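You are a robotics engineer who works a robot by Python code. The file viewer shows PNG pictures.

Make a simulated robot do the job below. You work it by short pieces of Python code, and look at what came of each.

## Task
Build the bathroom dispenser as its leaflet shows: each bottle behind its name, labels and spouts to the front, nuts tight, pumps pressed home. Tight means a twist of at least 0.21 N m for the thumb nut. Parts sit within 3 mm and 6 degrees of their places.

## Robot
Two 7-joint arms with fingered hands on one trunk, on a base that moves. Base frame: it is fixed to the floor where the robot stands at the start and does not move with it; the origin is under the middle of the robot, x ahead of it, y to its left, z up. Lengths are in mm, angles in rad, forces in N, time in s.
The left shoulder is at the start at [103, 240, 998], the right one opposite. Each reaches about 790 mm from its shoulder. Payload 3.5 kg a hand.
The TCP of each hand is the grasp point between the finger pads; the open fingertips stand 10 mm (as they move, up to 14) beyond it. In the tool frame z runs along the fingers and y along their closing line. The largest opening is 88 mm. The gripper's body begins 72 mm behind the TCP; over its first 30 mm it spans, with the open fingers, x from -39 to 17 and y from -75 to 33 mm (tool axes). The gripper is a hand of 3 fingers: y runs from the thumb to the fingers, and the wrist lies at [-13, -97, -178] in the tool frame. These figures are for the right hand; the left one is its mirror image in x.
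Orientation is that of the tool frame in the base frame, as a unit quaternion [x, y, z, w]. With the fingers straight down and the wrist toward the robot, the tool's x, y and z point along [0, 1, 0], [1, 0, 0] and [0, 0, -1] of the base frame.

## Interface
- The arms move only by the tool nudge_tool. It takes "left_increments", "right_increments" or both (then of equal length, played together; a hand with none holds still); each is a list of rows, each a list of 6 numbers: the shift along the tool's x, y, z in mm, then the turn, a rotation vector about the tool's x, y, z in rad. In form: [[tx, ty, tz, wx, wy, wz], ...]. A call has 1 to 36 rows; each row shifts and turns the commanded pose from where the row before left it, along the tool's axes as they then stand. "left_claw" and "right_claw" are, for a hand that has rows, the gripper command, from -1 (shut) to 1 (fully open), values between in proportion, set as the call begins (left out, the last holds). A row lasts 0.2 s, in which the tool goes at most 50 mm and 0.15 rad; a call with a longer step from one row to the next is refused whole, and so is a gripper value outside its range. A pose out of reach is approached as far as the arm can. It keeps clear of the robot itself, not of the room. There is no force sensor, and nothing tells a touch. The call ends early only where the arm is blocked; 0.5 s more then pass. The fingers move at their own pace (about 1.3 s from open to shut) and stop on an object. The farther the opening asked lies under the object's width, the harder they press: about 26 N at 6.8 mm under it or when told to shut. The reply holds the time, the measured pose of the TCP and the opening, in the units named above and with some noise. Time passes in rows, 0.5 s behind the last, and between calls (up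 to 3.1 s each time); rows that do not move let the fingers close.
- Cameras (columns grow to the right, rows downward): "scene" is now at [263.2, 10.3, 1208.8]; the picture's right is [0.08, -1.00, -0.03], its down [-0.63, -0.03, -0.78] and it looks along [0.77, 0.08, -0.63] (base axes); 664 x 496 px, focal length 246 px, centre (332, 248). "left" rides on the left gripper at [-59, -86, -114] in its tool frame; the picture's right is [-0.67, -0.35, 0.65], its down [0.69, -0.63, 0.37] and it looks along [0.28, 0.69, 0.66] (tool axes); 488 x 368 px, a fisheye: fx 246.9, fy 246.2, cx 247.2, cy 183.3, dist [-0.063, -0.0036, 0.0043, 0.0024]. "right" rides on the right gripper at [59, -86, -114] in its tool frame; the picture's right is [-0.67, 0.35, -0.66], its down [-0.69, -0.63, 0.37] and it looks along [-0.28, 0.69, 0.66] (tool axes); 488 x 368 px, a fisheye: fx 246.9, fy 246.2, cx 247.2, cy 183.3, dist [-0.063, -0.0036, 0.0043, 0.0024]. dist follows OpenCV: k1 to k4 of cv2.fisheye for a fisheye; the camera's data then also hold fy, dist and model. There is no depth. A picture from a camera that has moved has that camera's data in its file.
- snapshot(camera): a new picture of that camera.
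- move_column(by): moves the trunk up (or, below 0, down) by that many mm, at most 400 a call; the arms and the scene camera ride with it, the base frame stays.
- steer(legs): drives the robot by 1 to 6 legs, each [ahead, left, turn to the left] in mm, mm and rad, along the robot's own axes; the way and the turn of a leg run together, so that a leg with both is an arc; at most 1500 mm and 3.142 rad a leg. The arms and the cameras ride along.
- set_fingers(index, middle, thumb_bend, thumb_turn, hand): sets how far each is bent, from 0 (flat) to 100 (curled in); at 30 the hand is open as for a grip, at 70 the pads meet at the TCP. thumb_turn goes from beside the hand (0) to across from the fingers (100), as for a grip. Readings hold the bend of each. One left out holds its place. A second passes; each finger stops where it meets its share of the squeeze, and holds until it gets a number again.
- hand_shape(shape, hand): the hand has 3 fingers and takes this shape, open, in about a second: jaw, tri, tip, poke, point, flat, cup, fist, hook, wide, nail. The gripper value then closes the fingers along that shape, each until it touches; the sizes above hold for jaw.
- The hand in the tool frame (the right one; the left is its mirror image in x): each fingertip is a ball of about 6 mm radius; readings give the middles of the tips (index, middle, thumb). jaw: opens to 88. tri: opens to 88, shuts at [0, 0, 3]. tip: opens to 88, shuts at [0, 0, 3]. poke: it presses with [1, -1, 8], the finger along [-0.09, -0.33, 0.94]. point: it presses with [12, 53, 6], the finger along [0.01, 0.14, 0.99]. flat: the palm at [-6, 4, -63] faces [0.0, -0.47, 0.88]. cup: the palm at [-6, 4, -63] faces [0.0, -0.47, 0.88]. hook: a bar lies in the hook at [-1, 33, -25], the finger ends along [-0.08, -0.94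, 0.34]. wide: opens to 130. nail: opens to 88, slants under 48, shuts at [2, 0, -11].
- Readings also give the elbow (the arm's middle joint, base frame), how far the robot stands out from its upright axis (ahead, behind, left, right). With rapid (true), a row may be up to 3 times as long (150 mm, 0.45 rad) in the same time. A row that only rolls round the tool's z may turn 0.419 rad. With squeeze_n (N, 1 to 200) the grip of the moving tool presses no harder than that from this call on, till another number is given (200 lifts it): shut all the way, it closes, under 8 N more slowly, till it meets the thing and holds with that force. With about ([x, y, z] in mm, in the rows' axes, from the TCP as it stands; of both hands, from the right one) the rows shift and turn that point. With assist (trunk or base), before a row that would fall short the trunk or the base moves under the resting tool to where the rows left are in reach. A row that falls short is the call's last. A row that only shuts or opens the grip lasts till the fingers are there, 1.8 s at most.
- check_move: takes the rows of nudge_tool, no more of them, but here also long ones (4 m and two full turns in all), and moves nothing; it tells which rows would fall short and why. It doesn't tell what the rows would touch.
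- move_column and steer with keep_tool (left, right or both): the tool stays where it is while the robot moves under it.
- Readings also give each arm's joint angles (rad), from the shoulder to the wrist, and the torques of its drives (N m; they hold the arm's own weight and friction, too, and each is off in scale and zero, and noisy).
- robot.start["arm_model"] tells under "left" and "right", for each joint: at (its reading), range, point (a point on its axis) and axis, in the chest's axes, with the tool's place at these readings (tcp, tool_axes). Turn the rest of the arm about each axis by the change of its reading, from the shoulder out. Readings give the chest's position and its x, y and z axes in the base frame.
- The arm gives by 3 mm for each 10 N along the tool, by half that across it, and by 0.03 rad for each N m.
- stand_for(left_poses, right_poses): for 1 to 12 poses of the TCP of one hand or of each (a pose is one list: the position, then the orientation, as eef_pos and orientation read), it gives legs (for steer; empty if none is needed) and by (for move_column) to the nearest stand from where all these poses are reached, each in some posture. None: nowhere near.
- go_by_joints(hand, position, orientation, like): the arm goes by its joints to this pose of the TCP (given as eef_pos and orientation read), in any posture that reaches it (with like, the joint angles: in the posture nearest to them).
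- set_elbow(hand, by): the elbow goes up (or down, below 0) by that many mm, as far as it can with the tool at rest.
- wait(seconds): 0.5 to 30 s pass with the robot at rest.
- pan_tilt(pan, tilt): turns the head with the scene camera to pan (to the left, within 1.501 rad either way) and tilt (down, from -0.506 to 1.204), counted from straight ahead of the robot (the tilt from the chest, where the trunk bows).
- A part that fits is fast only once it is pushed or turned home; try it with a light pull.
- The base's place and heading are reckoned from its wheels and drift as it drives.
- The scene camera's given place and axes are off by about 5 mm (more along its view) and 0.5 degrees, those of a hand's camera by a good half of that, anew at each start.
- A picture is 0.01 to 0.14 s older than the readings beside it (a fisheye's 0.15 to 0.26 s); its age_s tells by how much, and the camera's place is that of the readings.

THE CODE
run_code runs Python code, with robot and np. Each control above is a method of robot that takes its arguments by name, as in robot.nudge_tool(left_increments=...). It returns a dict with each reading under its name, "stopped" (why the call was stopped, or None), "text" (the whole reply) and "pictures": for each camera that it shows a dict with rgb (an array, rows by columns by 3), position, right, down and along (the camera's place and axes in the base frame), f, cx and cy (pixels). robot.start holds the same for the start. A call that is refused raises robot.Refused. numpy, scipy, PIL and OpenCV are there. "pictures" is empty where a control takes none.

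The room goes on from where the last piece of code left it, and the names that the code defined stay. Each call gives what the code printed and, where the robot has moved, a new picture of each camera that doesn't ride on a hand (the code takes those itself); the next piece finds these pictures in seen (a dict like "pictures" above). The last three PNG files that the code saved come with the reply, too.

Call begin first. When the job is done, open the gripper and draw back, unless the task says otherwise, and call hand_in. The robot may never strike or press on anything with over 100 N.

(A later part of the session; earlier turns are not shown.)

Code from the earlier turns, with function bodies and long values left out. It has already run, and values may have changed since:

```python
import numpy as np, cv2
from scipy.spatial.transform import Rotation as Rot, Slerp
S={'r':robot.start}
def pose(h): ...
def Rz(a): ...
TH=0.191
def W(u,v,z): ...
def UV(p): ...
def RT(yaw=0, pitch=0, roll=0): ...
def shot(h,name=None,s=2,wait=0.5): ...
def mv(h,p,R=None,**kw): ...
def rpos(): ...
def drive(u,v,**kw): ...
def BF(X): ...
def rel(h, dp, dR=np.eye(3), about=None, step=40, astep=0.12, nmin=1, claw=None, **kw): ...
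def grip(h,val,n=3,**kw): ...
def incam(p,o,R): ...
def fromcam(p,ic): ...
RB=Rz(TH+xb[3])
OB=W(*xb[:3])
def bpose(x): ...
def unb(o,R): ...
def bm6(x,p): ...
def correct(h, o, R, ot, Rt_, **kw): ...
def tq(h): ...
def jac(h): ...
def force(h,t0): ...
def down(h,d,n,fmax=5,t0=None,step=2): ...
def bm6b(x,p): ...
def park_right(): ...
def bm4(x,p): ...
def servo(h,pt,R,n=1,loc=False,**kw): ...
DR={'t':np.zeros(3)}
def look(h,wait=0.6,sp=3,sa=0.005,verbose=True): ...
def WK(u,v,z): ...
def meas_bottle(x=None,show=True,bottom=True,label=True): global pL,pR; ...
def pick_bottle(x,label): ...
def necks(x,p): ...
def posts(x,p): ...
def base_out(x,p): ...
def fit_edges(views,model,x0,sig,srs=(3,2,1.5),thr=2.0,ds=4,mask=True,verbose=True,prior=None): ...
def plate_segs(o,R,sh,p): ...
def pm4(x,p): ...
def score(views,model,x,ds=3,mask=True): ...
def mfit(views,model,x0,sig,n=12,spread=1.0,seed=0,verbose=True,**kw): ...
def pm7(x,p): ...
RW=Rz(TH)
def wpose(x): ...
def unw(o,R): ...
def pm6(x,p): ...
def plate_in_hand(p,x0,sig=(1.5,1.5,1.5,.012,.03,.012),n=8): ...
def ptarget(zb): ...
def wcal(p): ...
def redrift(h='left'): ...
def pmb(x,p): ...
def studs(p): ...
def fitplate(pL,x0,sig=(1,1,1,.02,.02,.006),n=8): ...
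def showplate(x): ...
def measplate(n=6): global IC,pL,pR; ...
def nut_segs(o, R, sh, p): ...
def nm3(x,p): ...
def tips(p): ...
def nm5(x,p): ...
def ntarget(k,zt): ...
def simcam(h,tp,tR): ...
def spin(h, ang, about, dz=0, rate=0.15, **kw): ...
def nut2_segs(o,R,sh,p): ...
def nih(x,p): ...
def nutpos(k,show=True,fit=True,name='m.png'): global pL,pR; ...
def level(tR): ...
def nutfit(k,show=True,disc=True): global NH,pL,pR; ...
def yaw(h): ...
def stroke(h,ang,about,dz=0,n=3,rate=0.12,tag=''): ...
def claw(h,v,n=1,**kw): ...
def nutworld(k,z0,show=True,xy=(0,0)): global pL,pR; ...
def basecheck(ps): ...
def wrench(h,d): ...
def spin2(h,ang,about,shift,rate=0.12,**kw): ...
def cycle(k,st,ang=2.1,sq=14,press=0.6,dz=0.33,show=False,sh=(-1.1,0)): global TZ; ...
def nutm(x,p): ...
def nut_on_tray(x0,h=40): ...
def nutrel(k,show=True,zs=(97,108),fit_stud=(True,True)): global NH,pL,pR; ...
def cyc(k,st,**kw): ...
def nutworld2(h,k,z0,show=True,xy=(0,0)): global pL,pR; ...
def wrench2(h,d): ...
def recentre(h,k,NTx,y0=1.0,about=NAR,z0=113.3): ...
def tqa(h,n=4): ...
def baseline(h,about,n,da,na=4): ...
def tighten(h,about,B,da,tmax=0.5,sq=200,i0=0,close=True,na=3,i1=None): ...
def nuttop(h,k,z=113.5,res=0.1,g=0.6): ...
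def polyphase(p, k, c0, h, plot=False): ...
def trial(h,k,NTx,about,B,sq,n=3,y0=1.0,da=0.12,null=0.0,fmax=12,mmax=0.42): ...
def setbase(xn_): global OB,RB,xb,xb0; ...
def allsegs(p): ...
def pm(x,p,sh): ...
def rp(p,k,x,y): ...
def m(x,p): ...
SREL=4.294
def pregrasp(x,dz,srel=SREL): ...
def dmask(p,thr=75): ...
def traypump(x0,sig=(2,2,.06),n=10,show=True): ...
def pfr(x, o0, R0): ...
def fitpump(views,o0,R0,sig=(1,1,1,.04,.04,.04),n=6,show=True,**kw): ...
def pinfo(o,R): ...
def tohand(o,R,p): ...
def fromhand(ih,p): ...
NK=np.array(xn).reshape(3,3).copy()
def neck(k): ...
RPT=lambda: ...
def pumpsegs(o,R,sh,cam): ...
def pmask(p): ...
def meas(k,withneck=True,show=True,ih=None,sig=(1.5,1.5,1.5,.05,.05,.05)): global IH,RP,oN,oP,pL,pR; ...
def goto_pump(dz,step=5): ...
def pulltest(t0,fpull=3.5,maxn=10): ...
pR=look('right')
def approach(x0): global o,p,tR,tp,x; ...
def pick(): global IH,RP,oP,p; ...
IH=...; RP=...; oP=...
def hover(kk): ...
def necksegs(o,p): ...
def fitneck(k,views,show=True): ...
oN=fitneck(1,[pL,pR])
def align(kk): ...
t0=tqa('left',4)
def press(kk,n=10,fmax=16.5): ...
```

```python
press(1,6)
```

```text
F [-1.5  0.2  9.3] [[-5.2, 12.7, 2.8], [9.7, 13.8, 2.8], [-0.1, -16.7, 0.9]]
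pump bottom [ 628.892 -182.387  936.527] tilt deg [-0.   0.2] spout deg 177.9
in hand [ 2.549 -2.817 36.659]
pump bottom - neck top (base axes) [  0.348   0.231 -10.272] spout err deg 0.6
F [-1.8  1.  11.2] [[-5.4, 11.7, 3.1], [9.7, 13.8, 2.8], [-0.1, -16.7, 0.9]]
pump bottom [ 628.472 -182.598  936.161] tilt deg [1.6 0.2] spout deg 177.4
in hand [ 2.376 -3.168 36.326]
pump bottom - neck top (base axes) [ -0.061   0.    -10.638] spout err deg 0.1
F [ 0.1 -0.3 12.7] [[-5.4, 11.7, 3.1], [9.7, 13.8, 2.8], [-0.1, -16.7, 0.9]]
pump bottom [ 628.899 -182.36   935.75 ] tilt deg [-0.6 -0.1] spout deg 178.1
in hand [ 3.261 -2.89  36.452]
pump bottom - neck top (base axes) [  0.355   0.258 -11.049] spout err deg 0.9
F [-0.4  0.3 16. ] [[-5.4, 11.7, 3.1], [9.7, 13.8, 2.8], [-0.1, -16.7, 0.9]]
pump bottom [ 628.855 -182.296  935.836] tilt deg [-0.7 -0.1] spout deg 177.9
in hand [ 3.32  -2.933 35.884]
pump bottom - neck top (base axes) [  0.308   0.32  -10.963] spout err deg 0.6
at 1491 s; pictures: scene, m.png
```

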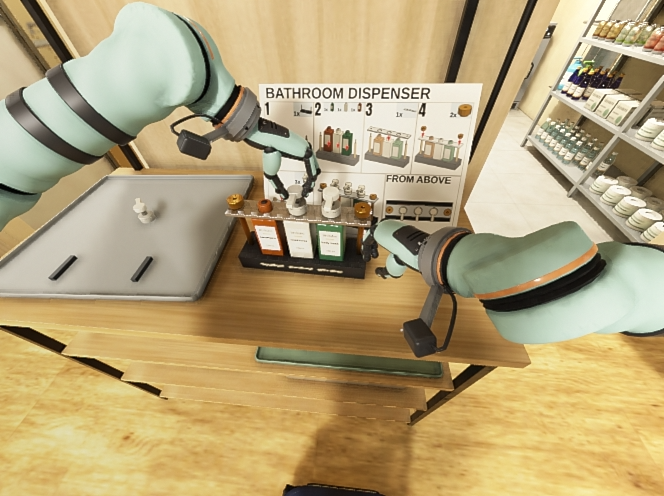

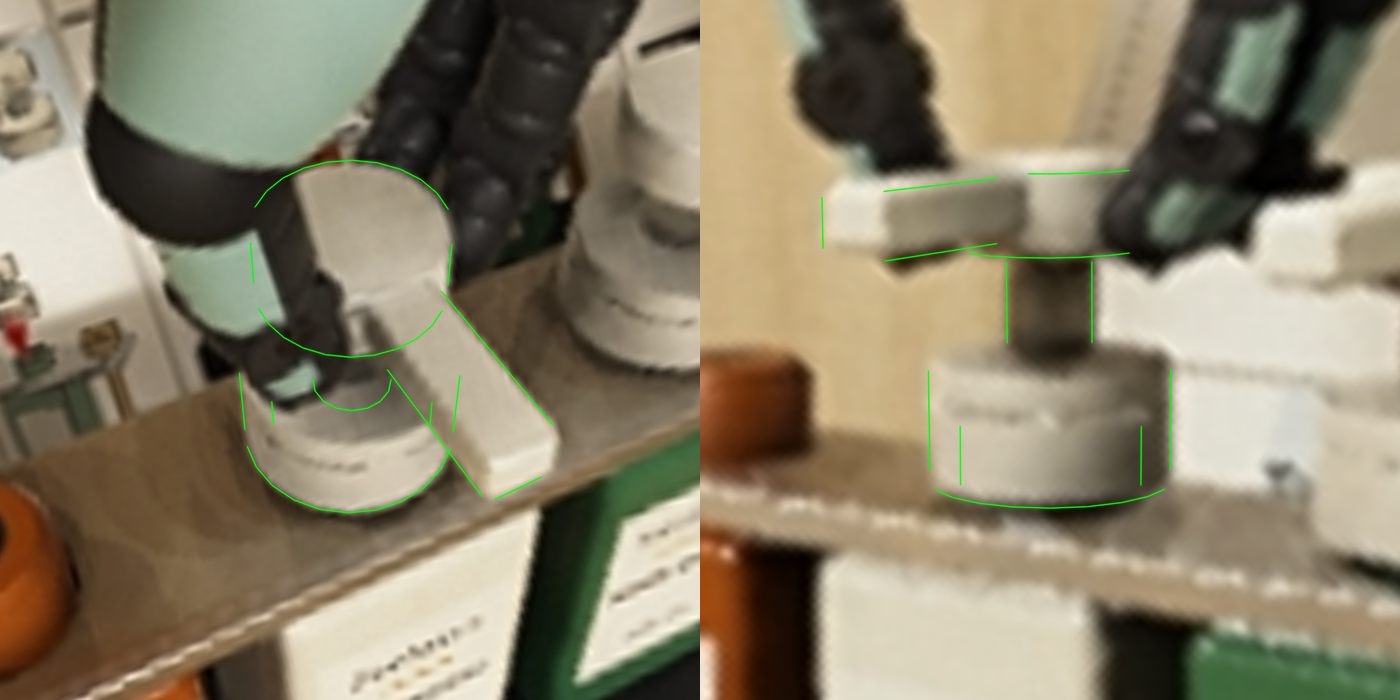

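```python
F=pulltest(t0); meas(1,withneck=False,show=False)
rel('left',[0,0,-2.0],step=2); print(force('left',t0))
grip('left',-0.1,3)
meas(1,withneck=False,ih=(oN+[0,0,-11],RPT()),sig=(1,1,1,.02,.02,.05))
rel('left',[0,0,24],step=6); rel('left',[0,0,50],step=20)
rel('right',W(-10,-25,90),step=20); park_right(); print(UV(S['r']['right_elbow']))
```

```text
up 3.0 F [-1.4 -0.5 10.4]
 up 6.0 F [-1.6 -1.   6.7]
 up 9.0 F [-1.5 -0.6  3.3]
 up 12.0 F [ 0.   0.4 -2.2]
 up 12.8 F [-0.1 -0.5 -4.2]
pump bottom [ 629.433 -181.006  936.9  ] tilt deg [-0.7 -0.4] spout deg 177.6
in hand [ 3.007 -2.596 37.805]
pump bottom - neck top (base axes) [ 0.824  1.635 -9.899] spout err deg 0.3
[-0.115 -0.401 -1.157]
gap 39.0 [52.0, 52.0, 51.0, 100.0] [[-5.6, 24.9, 3.4], [10.1, 26.4, 4.2], [0.0, -27.0, 1.3]] None
pump bottom [ 628.373 -181.516  935.966] tilt deg [-0.2 -0.2] spout deg 176.9
pump bottom - neck top (base axes) [ -0.21    1.076 -10.834] spout err deg -0.3
R [1.787, 1.346, -0.703, 2.323, 2.072, -1.679, 1.4]
[ 371.813 -737.191 1090.9  ]
at 1503 s; pictures: scene, m.png
```

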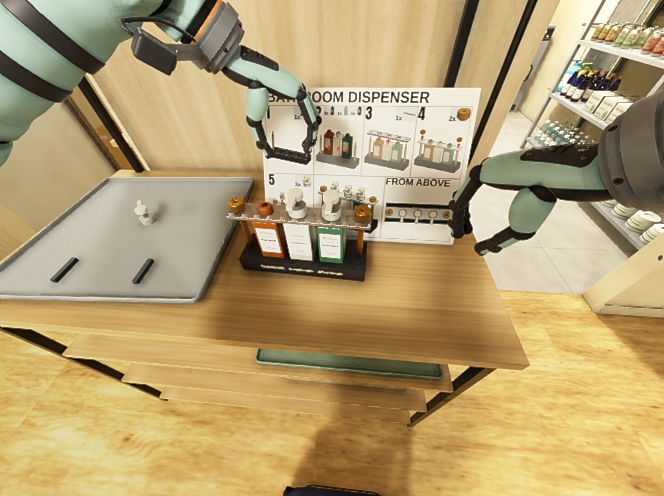

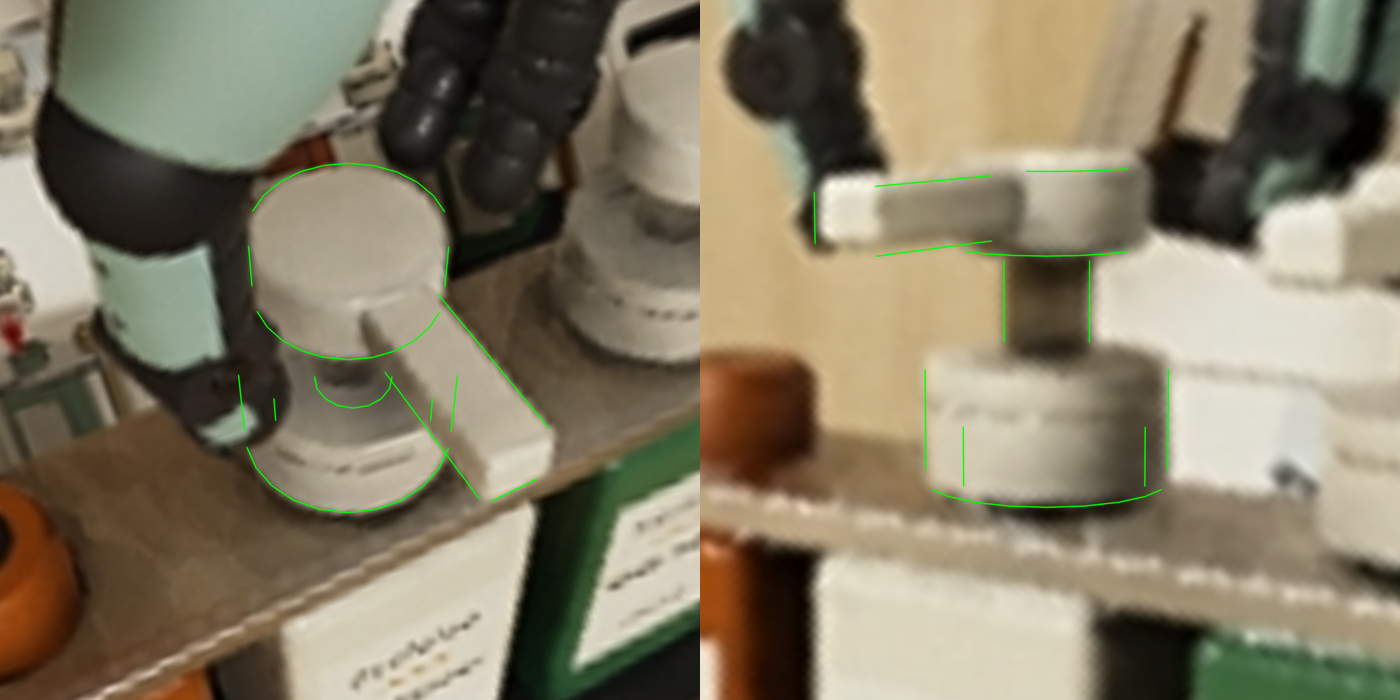

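```python
u,v,_=rpos(); mv('left',W(u+520,v+220,1055),RT(-1.0,0),step=30)
r=drive(95,20)
if not r['stopped']:
    q=redrift('right'); DR['t'][2]=0.55; DR['R']=np.eye(3)
    S3=np.radians(120)
    p_,R_=pregrasp([728,237,0.70],70,srel=S3); mv('left',p_,R_,claw=0.05)
    print(S['r']['left_joint angles'],UV(S['r']['left_elbow']))
    print(robot.check_move(left_increments=[[0,0,50,0,0,0]]+[[0,0,0,0,0,-0.11]]*20)['text'][:400])
    x,p,o,tp,tR=traypump([728,237,0.70],sig=(2,2,.06))
```

```text
left t 1505.2 pos [ 566.    44.9 1054.9] q [0.929, 0.37, -0.001, 0.001] gap 39.1 stopped None
robot [97.267 13.684  0.009] None
loc right 445 n 65 med px 0.05 dpos(uv) [0.757 0.837 2.125] drot(uv) mrad [ 3.99   7.517 -1.111]
drift [-1.441 -4.691  2.929] 0.001694271296243291
left t 1510.3 pos [668.8 370.7 914.6] q [0.983, 0.182, 0.0, 0.002] gap 45.4 stopped None
[1.583, 1.11, -0.855, 1.265, 2.499, -1.71, -0.36] [ 458.072  436.375 1017.5  ]
every row is in reach
left fingertips at the last pose, as now bent (base frame): [[689.0, 394.0, 861.0], [676.0, 402.0, 861.0], [653.0, 347.0, 862.0]]
  score 0.252 [728.103 235.33    0.689]
  score 0.252 [728.103 235.33    0.689]
  score 0.252 [728.103 235.33    0.689]
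pump [728.103 235.33 ] 39.47189711104357 head top in tool [ 4.741 -1.663 68.389] tilt [0.002 0.003] srel 2.0845602474351974
at 1511 s; pictures: scene, m.png
```

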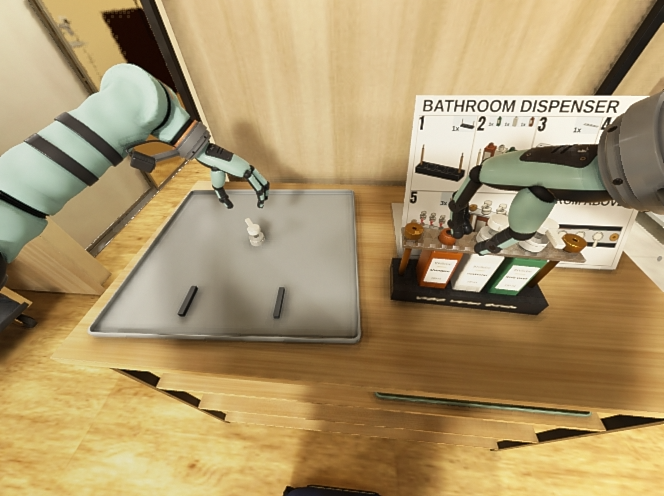

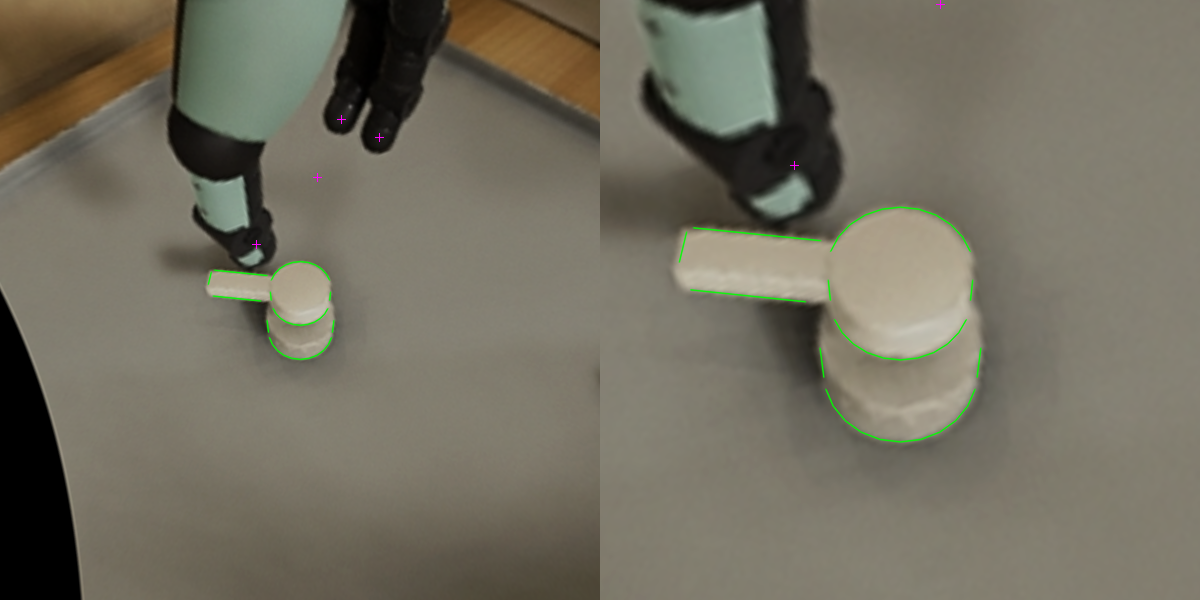

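```python
SREL0=SREL; SREL=S3; HT=np.array([2.7,-2.3,-2.0])
approach(x); SREL=SREL0
```

```text
score 0.272 [727.968 235.356   0.689]
  score 0.272 [727.968 235.356   0.689]
  score 0.272 [727.968 235.356   0.689]
pump [727.968 235.356] 39.456087667657194 head top in tool [ 4.724 -1.651 68.62 ] tilt [0.003 0.003] srel 2.0842843205951973
dyaw -0.010110781797997959
  score 0.428 [728.338 235.467   0.687]
  score 0.428 [728.338 235.467   0.687]
  score 0.428 [728.338 235.467   0.687]
pump [728.338 235.467] 39.37223189587231 head top in tool [ 2.647 -2.197 27.745] tilt [ 0.    -0.005] srel 2.091050162799279
  score 0.460 [728.045 235.252   0.687]
  score 0.460 [728.045 235.252   0.687]
  score 0.460 [728.045 235.252   0.687]
pump [728.045 235.252] 39.37312306825049 head top in tool [ 1.897 -2.501  8.97 ] tilt [-0.001  0.003] srel 2.093035943185871
  score 0.492 [728.751 235.319   0.687]
  score 0.492 [728.751 235.319   0.687]
  score 0.492 [728.751 235.318   0.687]
pump [728.751 235.319] 39.37312296620198 head top in tool [ 2.553 -1.26  -1.358] tilt [-0.002  0.005] srel 2.0930359414047888
at 1516 s; pictures: scene, m.png
```

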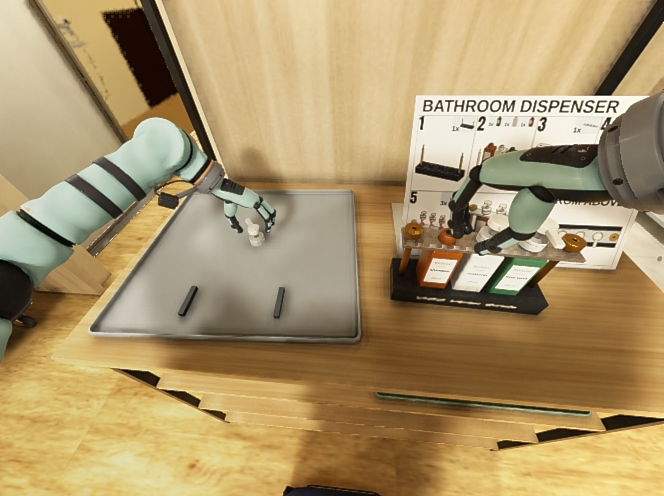

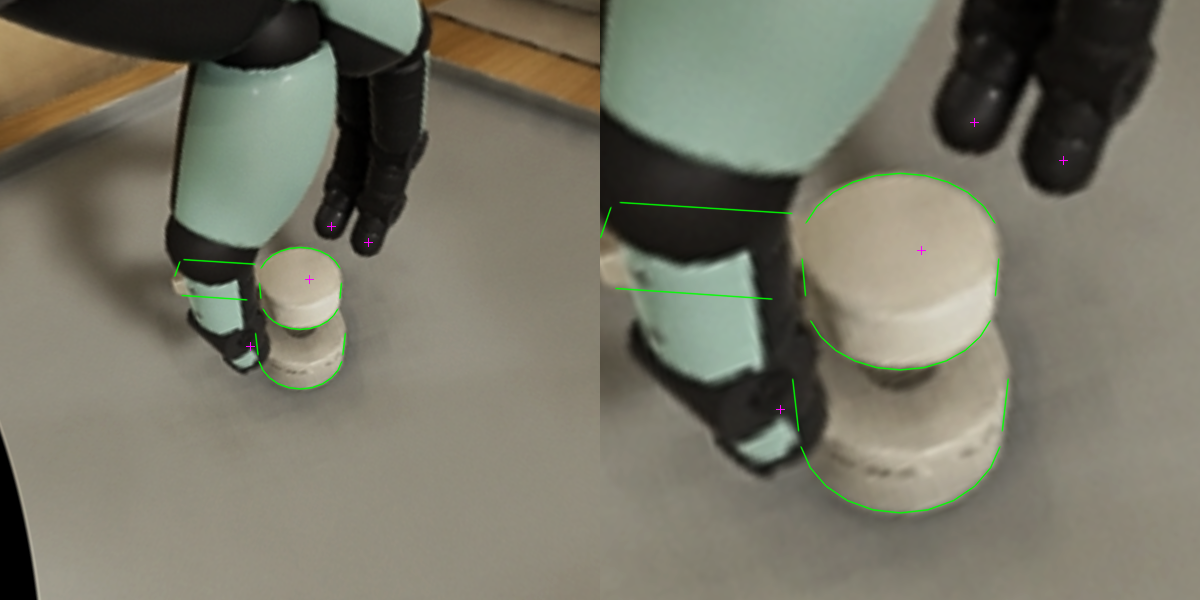

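```python
rel('left',[0,0,-0.8],step=2); pick()
p0,R0_=pose('left')
mv('left',p0,Rz(1.1)@R0_,astep=0.1,quiet=True); mv('left',p0,Rz(2.2)@R0_,astep=0.1)
print(S['r']['left_joint angles'],UV(S['r']['left_elbow']))
p=wcal(shot('left')); p['mask']=dmask(p)
oP,RP=fitpump([p],*fromhand(IH,p),verbose=False); pinfo(oP,RP); IH=tohand(oP,RP,p); print(IH[0],S['r']['left_fingertips'])
```

```text
gap 18.2 [63.0, 62.0, 60.0, 100.0] [[-4.9, 13.7, 3.2], [10.2, 15.2, 2.4], [-0.1, -17.8, 2.5]] None
pump bottom [729.322 233.975 805.683] tilt deg [-0.1  0.1] spout deg 38.1
[ 2.729 -2.219 37.881]
pump bottom [727.354 236.193 863.842] tilt deg [ 0.6 -0.8] spout deg 38.1
[ 2.454 -2.649 37.867] [[-4.9, 13.7, 3.2], [10.2, 15.2, 2.4], [-0.4, -17.3, 3.0]]
left t 1528.1 pos [670.1 372.3 898.2] q [0.29, 0.957, 0.0, -0.005] gap 19.4 stopped None
[1.951, 1.077, -1.445, 1.679, 1.852, -2.033, 2.47] [ 473.517  404.055 1094.4  ]
pump bottom [721.213 235.354 860.632] tilt deg [ 2.8 -2.2] spout deg 164.0
[ 4.848 -2.347 38.605] [[-4.8, 13.7, 2.9], [9.5, 15.6, 3.0], [-1.3, -16.6, 1.8]]
at 1529 s; pictures: scene, m.png
```

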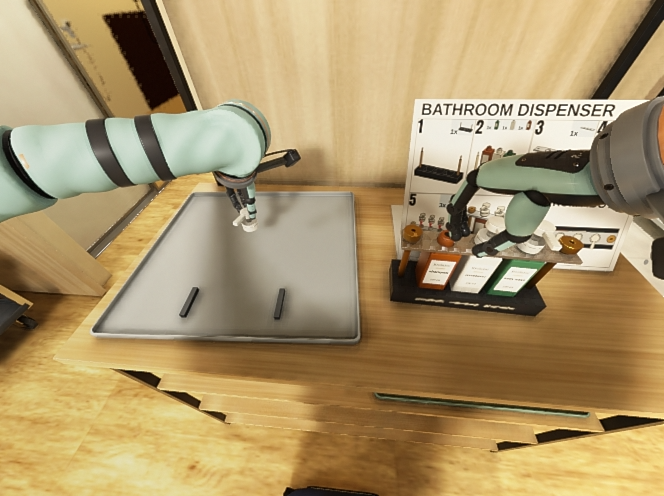

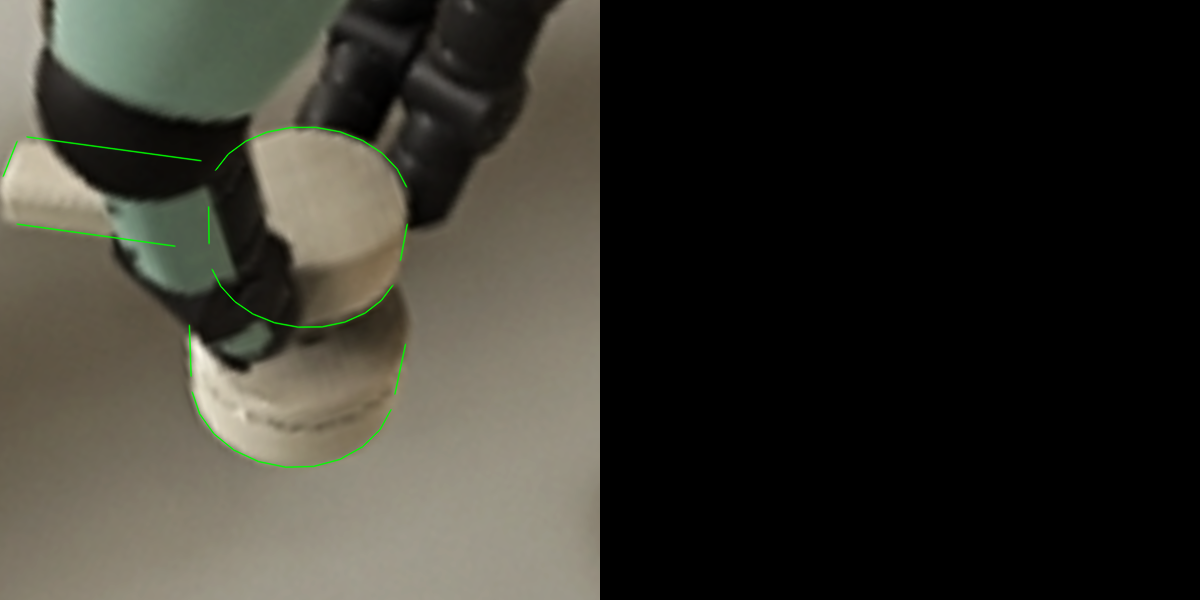

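```python
Rg=Rz(TH+np.radians(166)); correct('left',oP-DR['t'],RP,W(722,236,814)-DR['t'],Rg,step=12,astep=0.03)
p=wcal(shot('left')); p['mask']=dmask(p)
oP,RP=fitpump([p],*fromhand(IH,p),verbose=False,show=False); pinfo(oP,RP); IH=tohand(oP,RP,p)
t0=tqa('left',4); ok=down('left',1.5,10,fmax=1.8,t0=t0)
p=wcal(shot('left')); p['mask']=dmask(p)
oP,RP=fitpump([p],*fromhand(IH,p),verbose=False); pinfo(oP,RP)
```

```text
pump bottom [721.526 235.518 814.442] tilt deg [-0.4  0.5] spout deg 165.7
cmd 1.5 pos [726.587 239.011 850.2  ] lag -0.3 F [-0.8  0.1  0.9] gap 19.5
cmd 3.0 pos [726.181 241.126 848.3  ] lag -0.7 F [-0.3 -0.2 -0.3] gap 19.5
cmd 4.5 pos [725.557 240.534 847.2  ] lag -0.3 F [-0.   0.3  0.4] gap 19.5
cmd 6.0 pos [726.336 241.402 845.4  ] lag -0.6 F [-0.1  0.3  0.5] gap 19.5
cmd 7.5 pos [727.242 240.819 844.3  ] lag -0.2 F [ 0.1 -0.1  0.3] gap 20.2
cmd 9.0 pos [727.401 240.585 843.9  ] lag 0.9 F [-0.7  0.   1.2] gap 20.4
cmd 10.5 pos [728.161 241.354 843.   ] lag 1.5 F [-0.3  0.3  2.7] gap 21.2
pump bottom [722.056 237.822 806.212] tilt deg [-0.4 -0.4] spout deg 165.8
at 1536 s; pictures: scene, m.png
```

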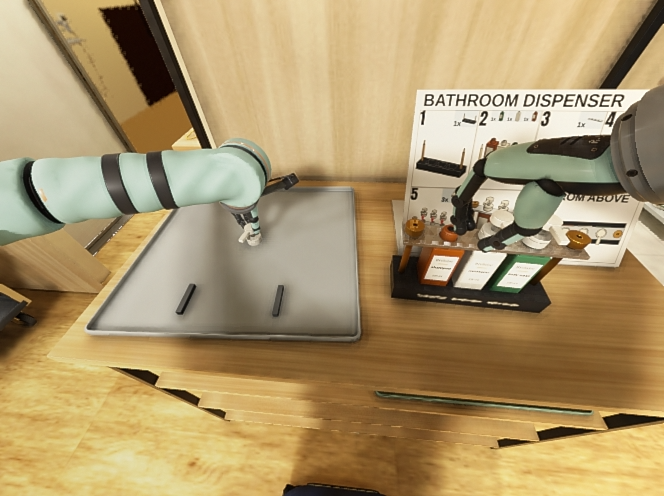

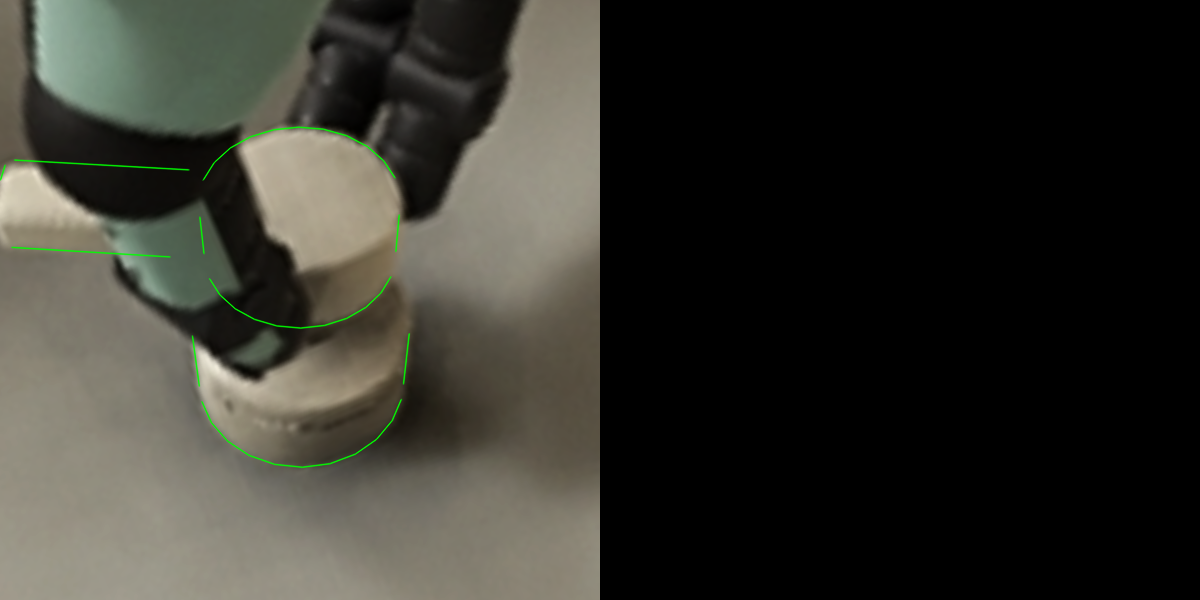

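```python
rel('left',[0,0,1],step=2); grip('left',0.05,3)
rel('left',[0,0,20],step=5); rel('left',[0,0,40],step=15)
p0,R0_=pose('left'); mv('left',p0,RT(-0.3),astep=0.12,quiet=True)
p_,R_=pregrasp([722,237.8,np.radians(166)],55); mv('left',p_,R_)
print(S['r']['left_joint angles'])
HT=np.array([2.7,-2.3,-1.2])
approach([722,237.8,np.radians(166)])
```

```text
gap 45.6 [49.0, 49.0, 49.0, 100.0] [[-5.6, 29.1, 3.0], [8.8, 28.8, 4.0], [-0.8, -30.1, 4.6]] None
left t 1545.1 pos [663.6 370.4 898.9] q [0.983, 0.182, -0.001, 0.002] gap 45.6 stopped None
[1.557, 1.129, -0.85, 1.307, 2.489, -1.682, -0.365]
  score 0.365 [721.488 239.614   2.888]
  score 0.365 [721.488 239.614   2.888]
  score 0.365 [721.488 239.614   2.888]
pump [721.488 239.614] 165.44513521602659 head top in tool [ 3.421 -5.22  51.344] tilt [-0.003 -0.002] srel 4.2832050785376765
dyaw -0.010794921462323082
  score 0.393 [722.402 238.597   2.891]
  score 0.393 [722.402 238.597   2.891]
  score 0.393 [722.402 238.597   2.891]
pump [722.402 238.597] 165.65117065707855 head top in tool [ 3.682 -2.084 30.076] tilt [-0.005 -0.002] srel 4.295033877559439
  score 0.401 [722.004 239.094   2.884]
  score 0.401 [722.004 239.094   2.884]
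  score 0.401 [722.004 239.094   2.884]
pump [722.004 239.094] 165.23081973158622 head top in tool [ 1.268 -2.096  9.808] tilt [ 0.002 -0.001] srel 4.2877048633528725
  score 0.396 [722.679 238.631   2.891]
  score 0.396 [722.679 238.631   2.891]
  score 0.396 [722.679 238.631   2.891]
pump [722.679 238.631] 165.65646829960602 head top in tool [ 4.139 -1.869  0.309] tilt [ 0.003 -0.002] srel 4.295133832321216
at 1550 s; pictures: scene, m.png
```

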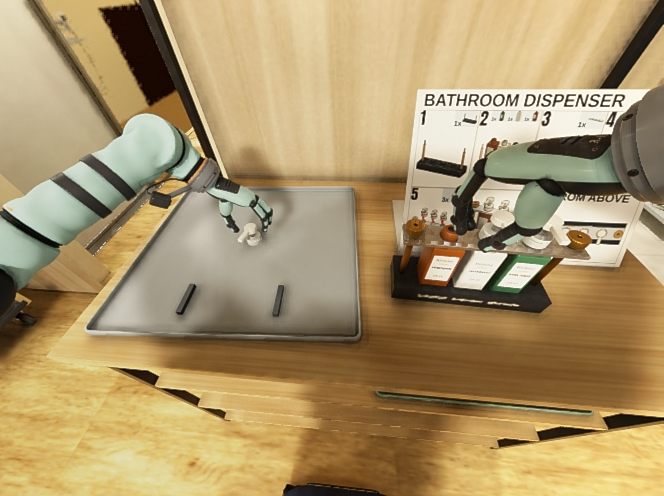

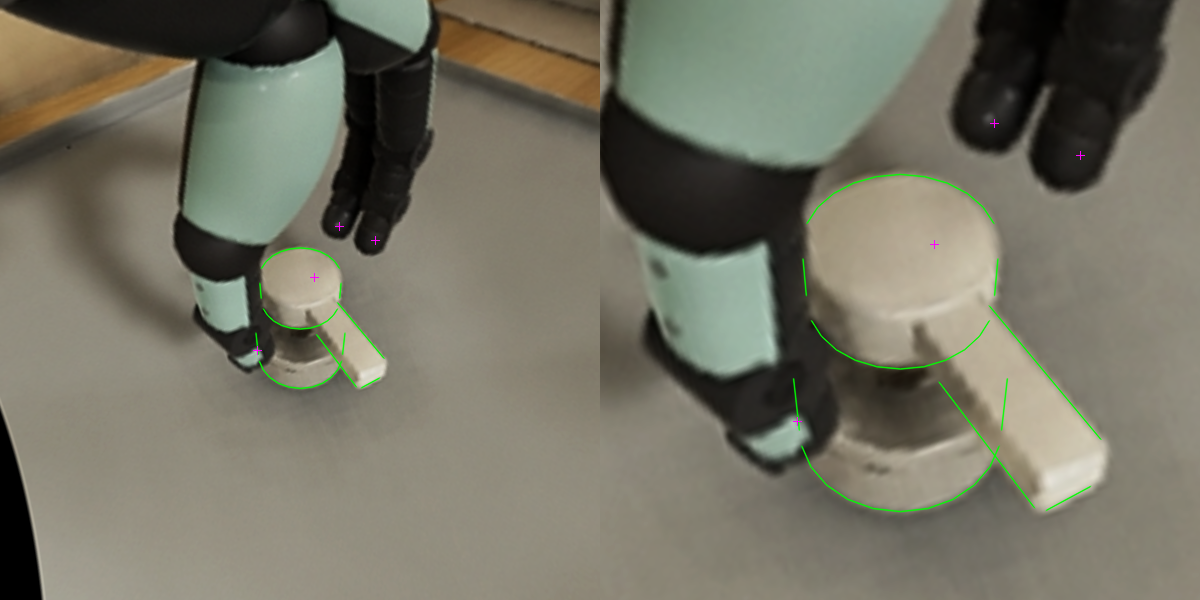

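```python
e=o-(tp+tR@HT); rel('left',np.r_[0.7*e[:2],-1.3],step=3)
x,p,o,tp,tR=traypump(x,sig=(1,1,.03),n=4,show=False)
pick()
```

```text
score 0.373 [723.592 238.839   2.886]
  score 0.373 [723.592 238.839   2.886]
  score 0.373 [723.592 238.839   2.886]
pump [723.592 238.839] 165.361559959408 head top in tool [ 2.644 -2.108 -1.845] tilt [ 0.004 -0.002] srel 4.28998671079317
gap 16.8 [63.0, 62.0, 60.0, 100.0] [[-5.5, 12.1, 3.8], [7.5, 13.9, 3.5], [0.3, -18.0, 3.5]] None
pump bottom [724.947 239.579 805.275] tilt deg [-0.9 -0.9] spout deg 164.4
[ 3.97  -2.755 40.002]
pump bottom [722.748 239.278 860.589] tilt deg [-1.4 -0.4] spout deg 165.6
[ 4.357 -2.492 40.498] [[-6.1, 13.7, 4.2], [7.5, 13.9, 3.5], [-1.0, -17.3, 2.4]]
at 1556 s; pictures: scene, m.png
```

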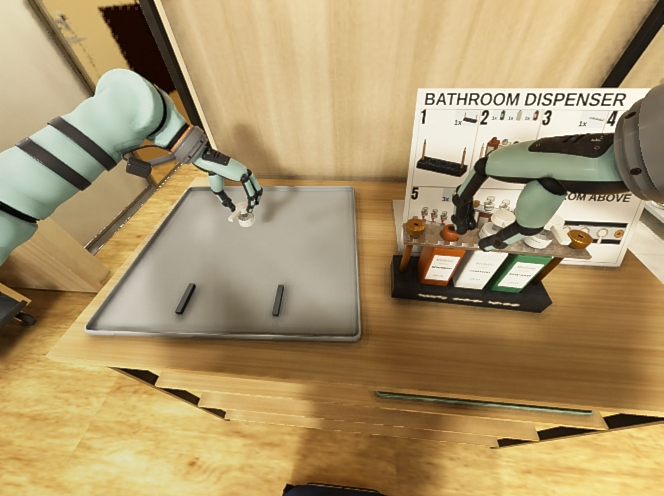

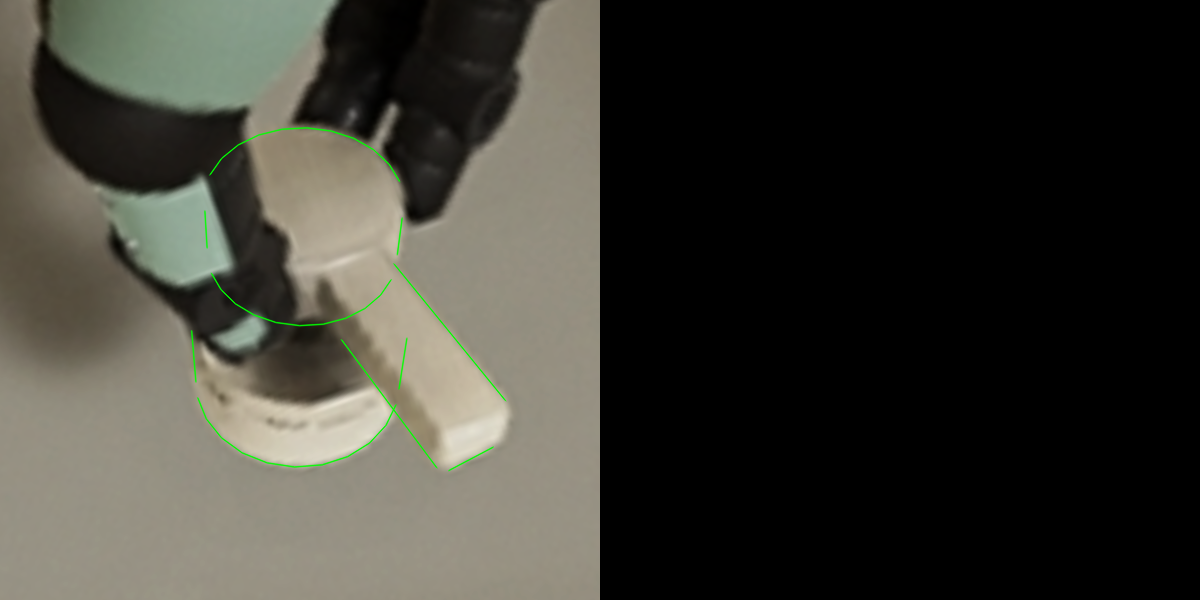

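```python
u,v,_=rpos()
mv('left',W(u+540,v+200,1055),RT(-1.15,0),step=25,astep=0.08)
r=drive(30,-225)
if not r['stopped']:
    q=redrift('right'); q=redrift('left')
    pL=look('left'); pL['mask']=dmask(pL)
    oP,RP=fitpump([pL],*fromhand(IH,pL),show=False,verbose=False); pinfo(oP,RP); IH=tohand(oP,RP,pL); print(IH[0])
    kk=0; n0=UV(neck(kk)); print(n0)
    mv('right',WK(n0[0]-112,n0[1]-135,970),RT(0.6,0.3)); print(UV(S['r']['right_elbow']),S['r']['right_joint angles'])
    mv('right',WK(n0[0]-110,n0[1]-135,915),RT(0.6,0.35)); print(UV(S['r']['right_elbow']),S['r']['right_joint angles'])
    hover(0)
```

```text
left t 1558.0 pos [ 585.4  329.5 1057.4] q [0.954, 0.299, 0.002, -0.004] gap 16.7 stopped None
robot [  27.462 -224.598    0.007] None
loc right 463 n 69 med px 0.05 dpos(uv) [-0.036 -2.862  1.031] drot(uv) mrad [ 0.185  0.841 -3.218]
drift [-1.476 -7.552  1.581] -0.0032184770532381374
loc left 464 n 98 med px 0.06 dpos(uv) [1.06  0.807 0.031] drot(uv) mrad [-2.003  0.051  1.023]
drift [ 0.791 -7.117  1.612] -0.0021950555517503837
loc left 465 n 98 med px 0.06 dpos(uv) [-0.016 -0.018  0.003] drot(uv) mrad [-1.958  0.025  0.067]
pump bottom [ 570.721  -23.442 1016.962] tilt deg [-0.4 -2.4] spout deg 179.9
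[ 4.775 -3.302 39.573]
[ 631.333 -123.059  946.671]
right t 1564.1 pos [ 557.  -148.3  970.4] q [0.378, 0.914, 0.138, 0.056] gap 13.9 stopped None
[ 411.091 -619.915 1037.   ] [1.709, 1.058, -0.836, 2.335, 1.529, -1.63, 1.588]
right t 1564.8 pos [ 560.  -148.3  913.6] q [0.372, 0.911, 0.163, 0.066] gap 13.9 stopped None
[ 407.02  -630.433  986.   ] [1.511, 1.03, -0.878, 2.409, 1.232, -1.557, 1.583]
left t 1566.5 pos [ 638.7    3.2 1037. ] q [0.96, 0.281, -0.005, 0.014] gap 16.8 stopped None
left t 1567.8 pos [ 639.     0.  1010.1] q [0.959, 0.282, -0.005, 0.018] gap 16.8 stopped None
pump bottom [ 628.453 -125.245  972.684] tilt deg [-0.3  0.1] spout deg 177.7
in hand [ 4.299 -3.894 38.506]
neck 0 shift [ 0.194 -0.745  0.002] [ 631.492 -123.812  946.673]
pump bottom - neck top (base axes) [-2.968 -1.575 26.011] spout err deg 0.4
at 1568 s; pictures: scene, m.png
```

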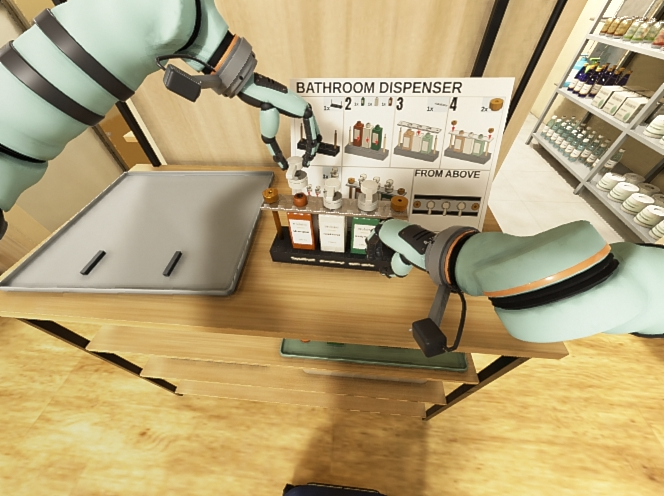

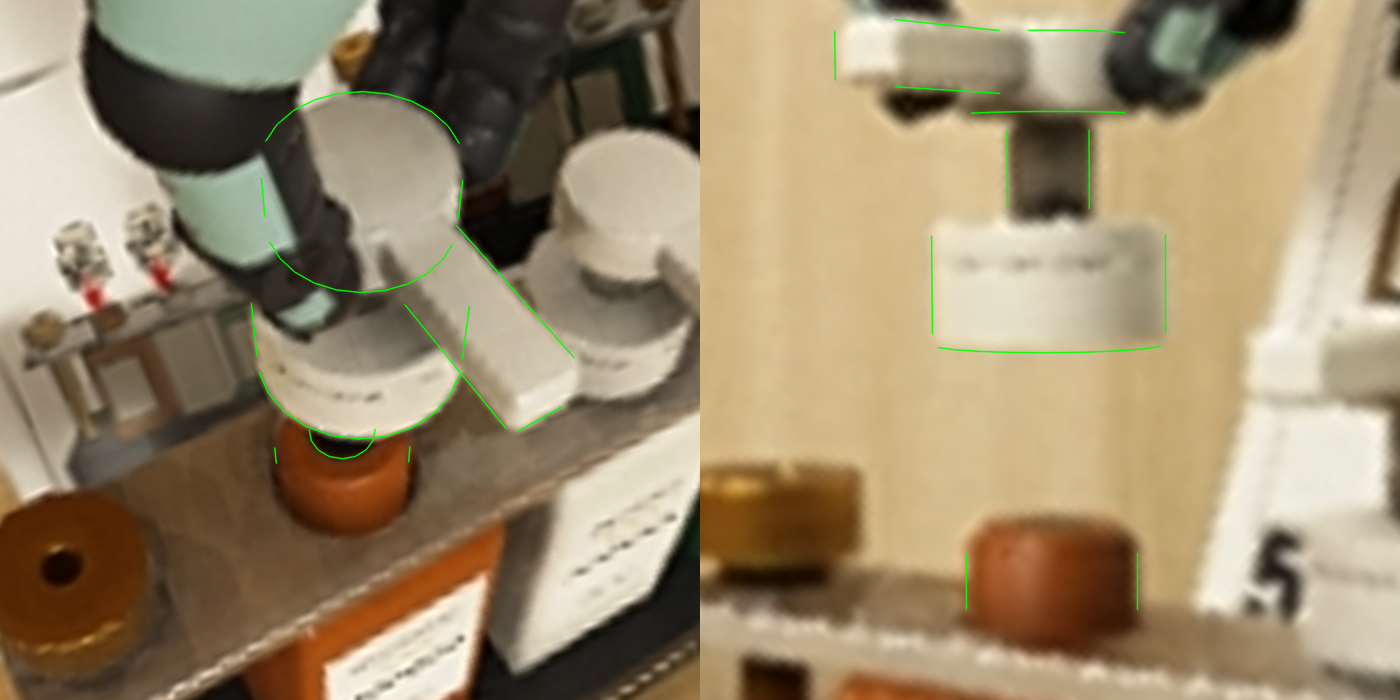

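```python
NK[0]=RB.T@(oN-OB); align(0)
```

```text
pump bottom [ 631.65  -123.536  957.667] tilt deg [0.8 1. ] spout deg 176.1
in hand [ 4.422 -3.768 38.564]
pump bottom - neck top (base axes) [ 0.144  0.283 10.994] spout err deg -1.2
pump bottom [ 631.753 -124.553  949.565] tilt deg [1.1 1.3] spout deg 176.4
in hand [ 4.218 -3.324 38.667]
pump bottom - neck top (base axes) [ 0.295 -0.728  2.892] spout err deg -0.9
pump bottom [ 631.331 -124.417  949.968] tilt deg [0.9 0.9] spout deg 177.0
in hand [ 3.997 -3.331 38.502]
pump bottom - neck top (base axes) [-0.133 -0.611  3.295] spout err deg -0.3
at 1573 s; pictures: scene, m.png
```

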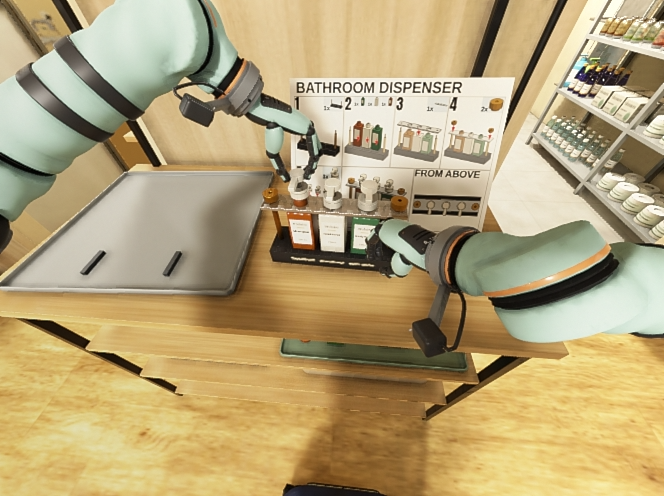

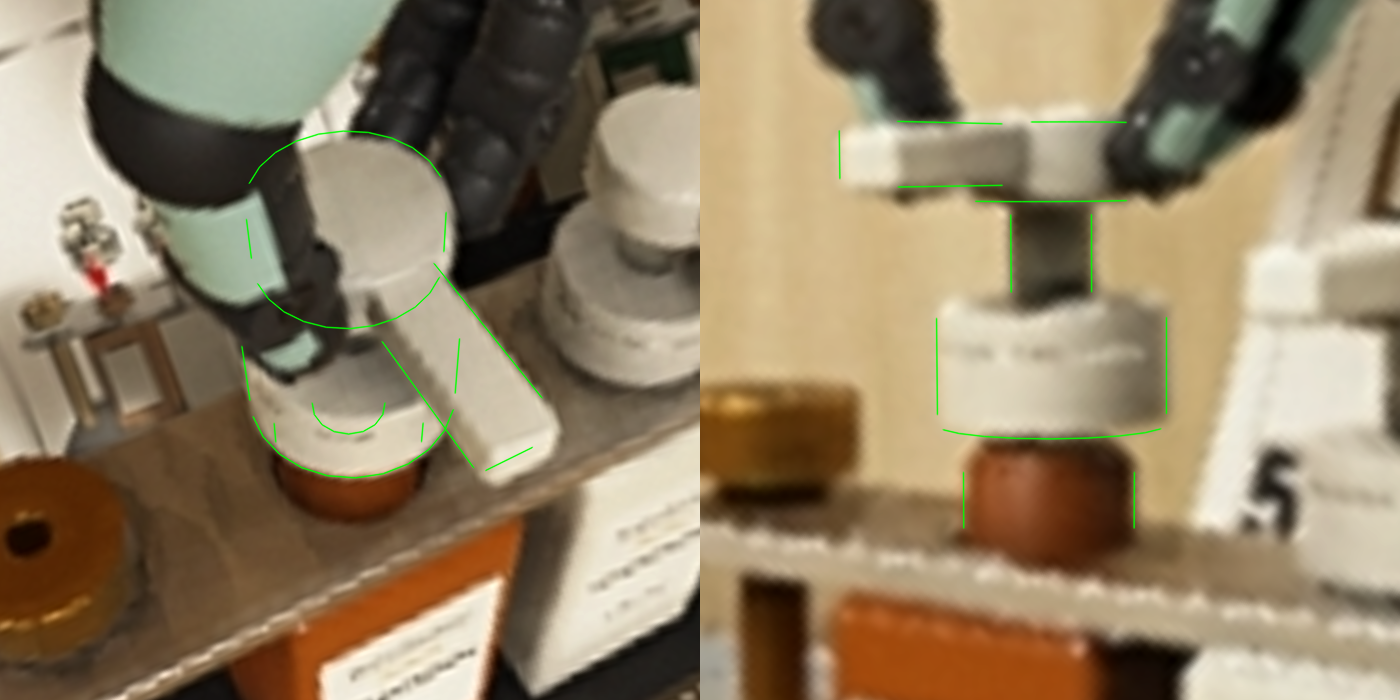

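```python
for i in range(2):
    o_,R_=fitpump([pL,pR],oP,RPT() if i else RP,sig=(1.5,1.5,1.5,.05,.05,.05),n=14,show=True,seed=i); pinfo(o_,R_); print(RB.T@(o_-oN))
```

```text
score 0.451 [ 0.026 -0.015  0.006  0.001  0.001  0.001]
  score 0.453 [ 0.029 -0.018  0.004  0.001  0.001  0.001]
  score 0.457 [-0.024 -0.03  -0.011  0.001 -0.001  0.001]
pump bottom [ 631.328 -124.429  949.974] tilt deg [0.9 0.9] spout deg 177.0
[-0.135 -0.624  3.301]
  score 0.447 [-0.542 -0.574  0.015  0.016 -0.015 -0.006]
  score 0.447 [-0.536 -0.565  0.013  0.015 -0.015 -0.007]
  score 0.447 [-0.534 -0.565  0.017  0.015 -0.014 -0.007]
pump bottom [ 631.307 -124.415  949.992] tilt deg [0.9 0.8] spout deg 176.9
[-0.157 -0.611  3.319]
at 1573 s; pictures: m.png
```

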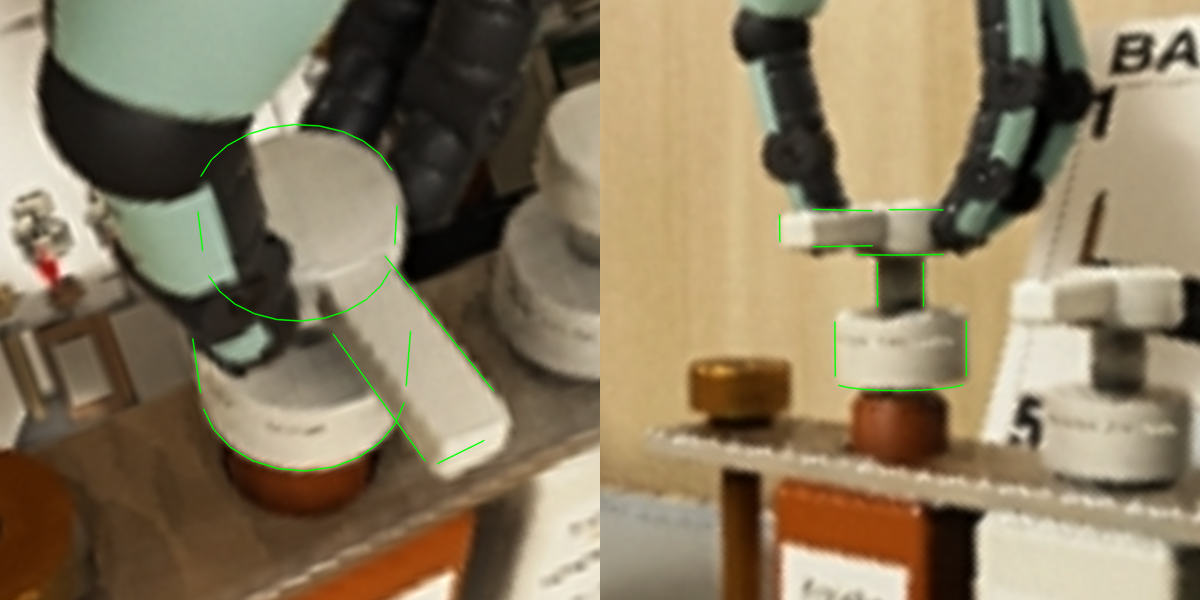

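```python
o_,R_=fitpump([pL],oP,RP,sig=(1.5,1.5,.5,.05,.05,.05),n=8,show=False,verbose=False); pinfo(o_,R_)
t0=tqa('left',4)
rel('left',W(0.2,0.5,0),step=2)
ok=down('left',2,7,fmax=2.5,t0=t0)
grip('left',-1,2,squeeze_n=18); print(force('left',t0))
meas(0,withneck=False)
o_,R_=fitpump([pL],oP,RP,sig=(1.5,1.5,.5,.05,.05,.05),n=8,show=False,verbose=False); pinfo(o_,R_)
```

```text
pump bottom [ 631.552 -124.314  950.073] tilt deg [-2.   0.3] spout deg 177.5
cmd 2.0 pos [ 630.097 -119.898  986.2  ] lag 0.1 F [ 0.3 -0.3 -0. ] gap 16.5
cmd 4.0 pos [ 628.469 -119.889  984.2  ] lag 0.1 F [-0.9  0.5  0.6] gap 16.6
cmd 6.0 pos [ 629.768 -120.548  981.5  ] lag -0.6 F [-0.2  0.3  1.9] gap 16.6
cmd 8.0 pos [ 628.985 -120.906  980.7  ] lag 0.6 F [-1.3  0.4  3.1] gap 16.5
gap 16.3 [65.0, 63.0, 60.0, 100.0] [[-4.4, 12.1, 2.8], [8.8, 13.6, 3.1], [-0.2, -17.7, 2.9]] None
[-0.739 -0.105  2.413]
pump bottom [ 631.56  -123.618  942.812] tilt deg [-1.2 -0.5] spout deg 179.3
in hand [ 4.89  -3.555 38.07 ]
pump bottom - neck top (base axes) [ 0.059  0.198 -3.861] spout err deg 2.0
pump bottom [ 631.27  -123.529  942.838] tilt deg [-0.8 -0.3] spout deg 179.5
at 1578 s; pictures: scene, m.png
```

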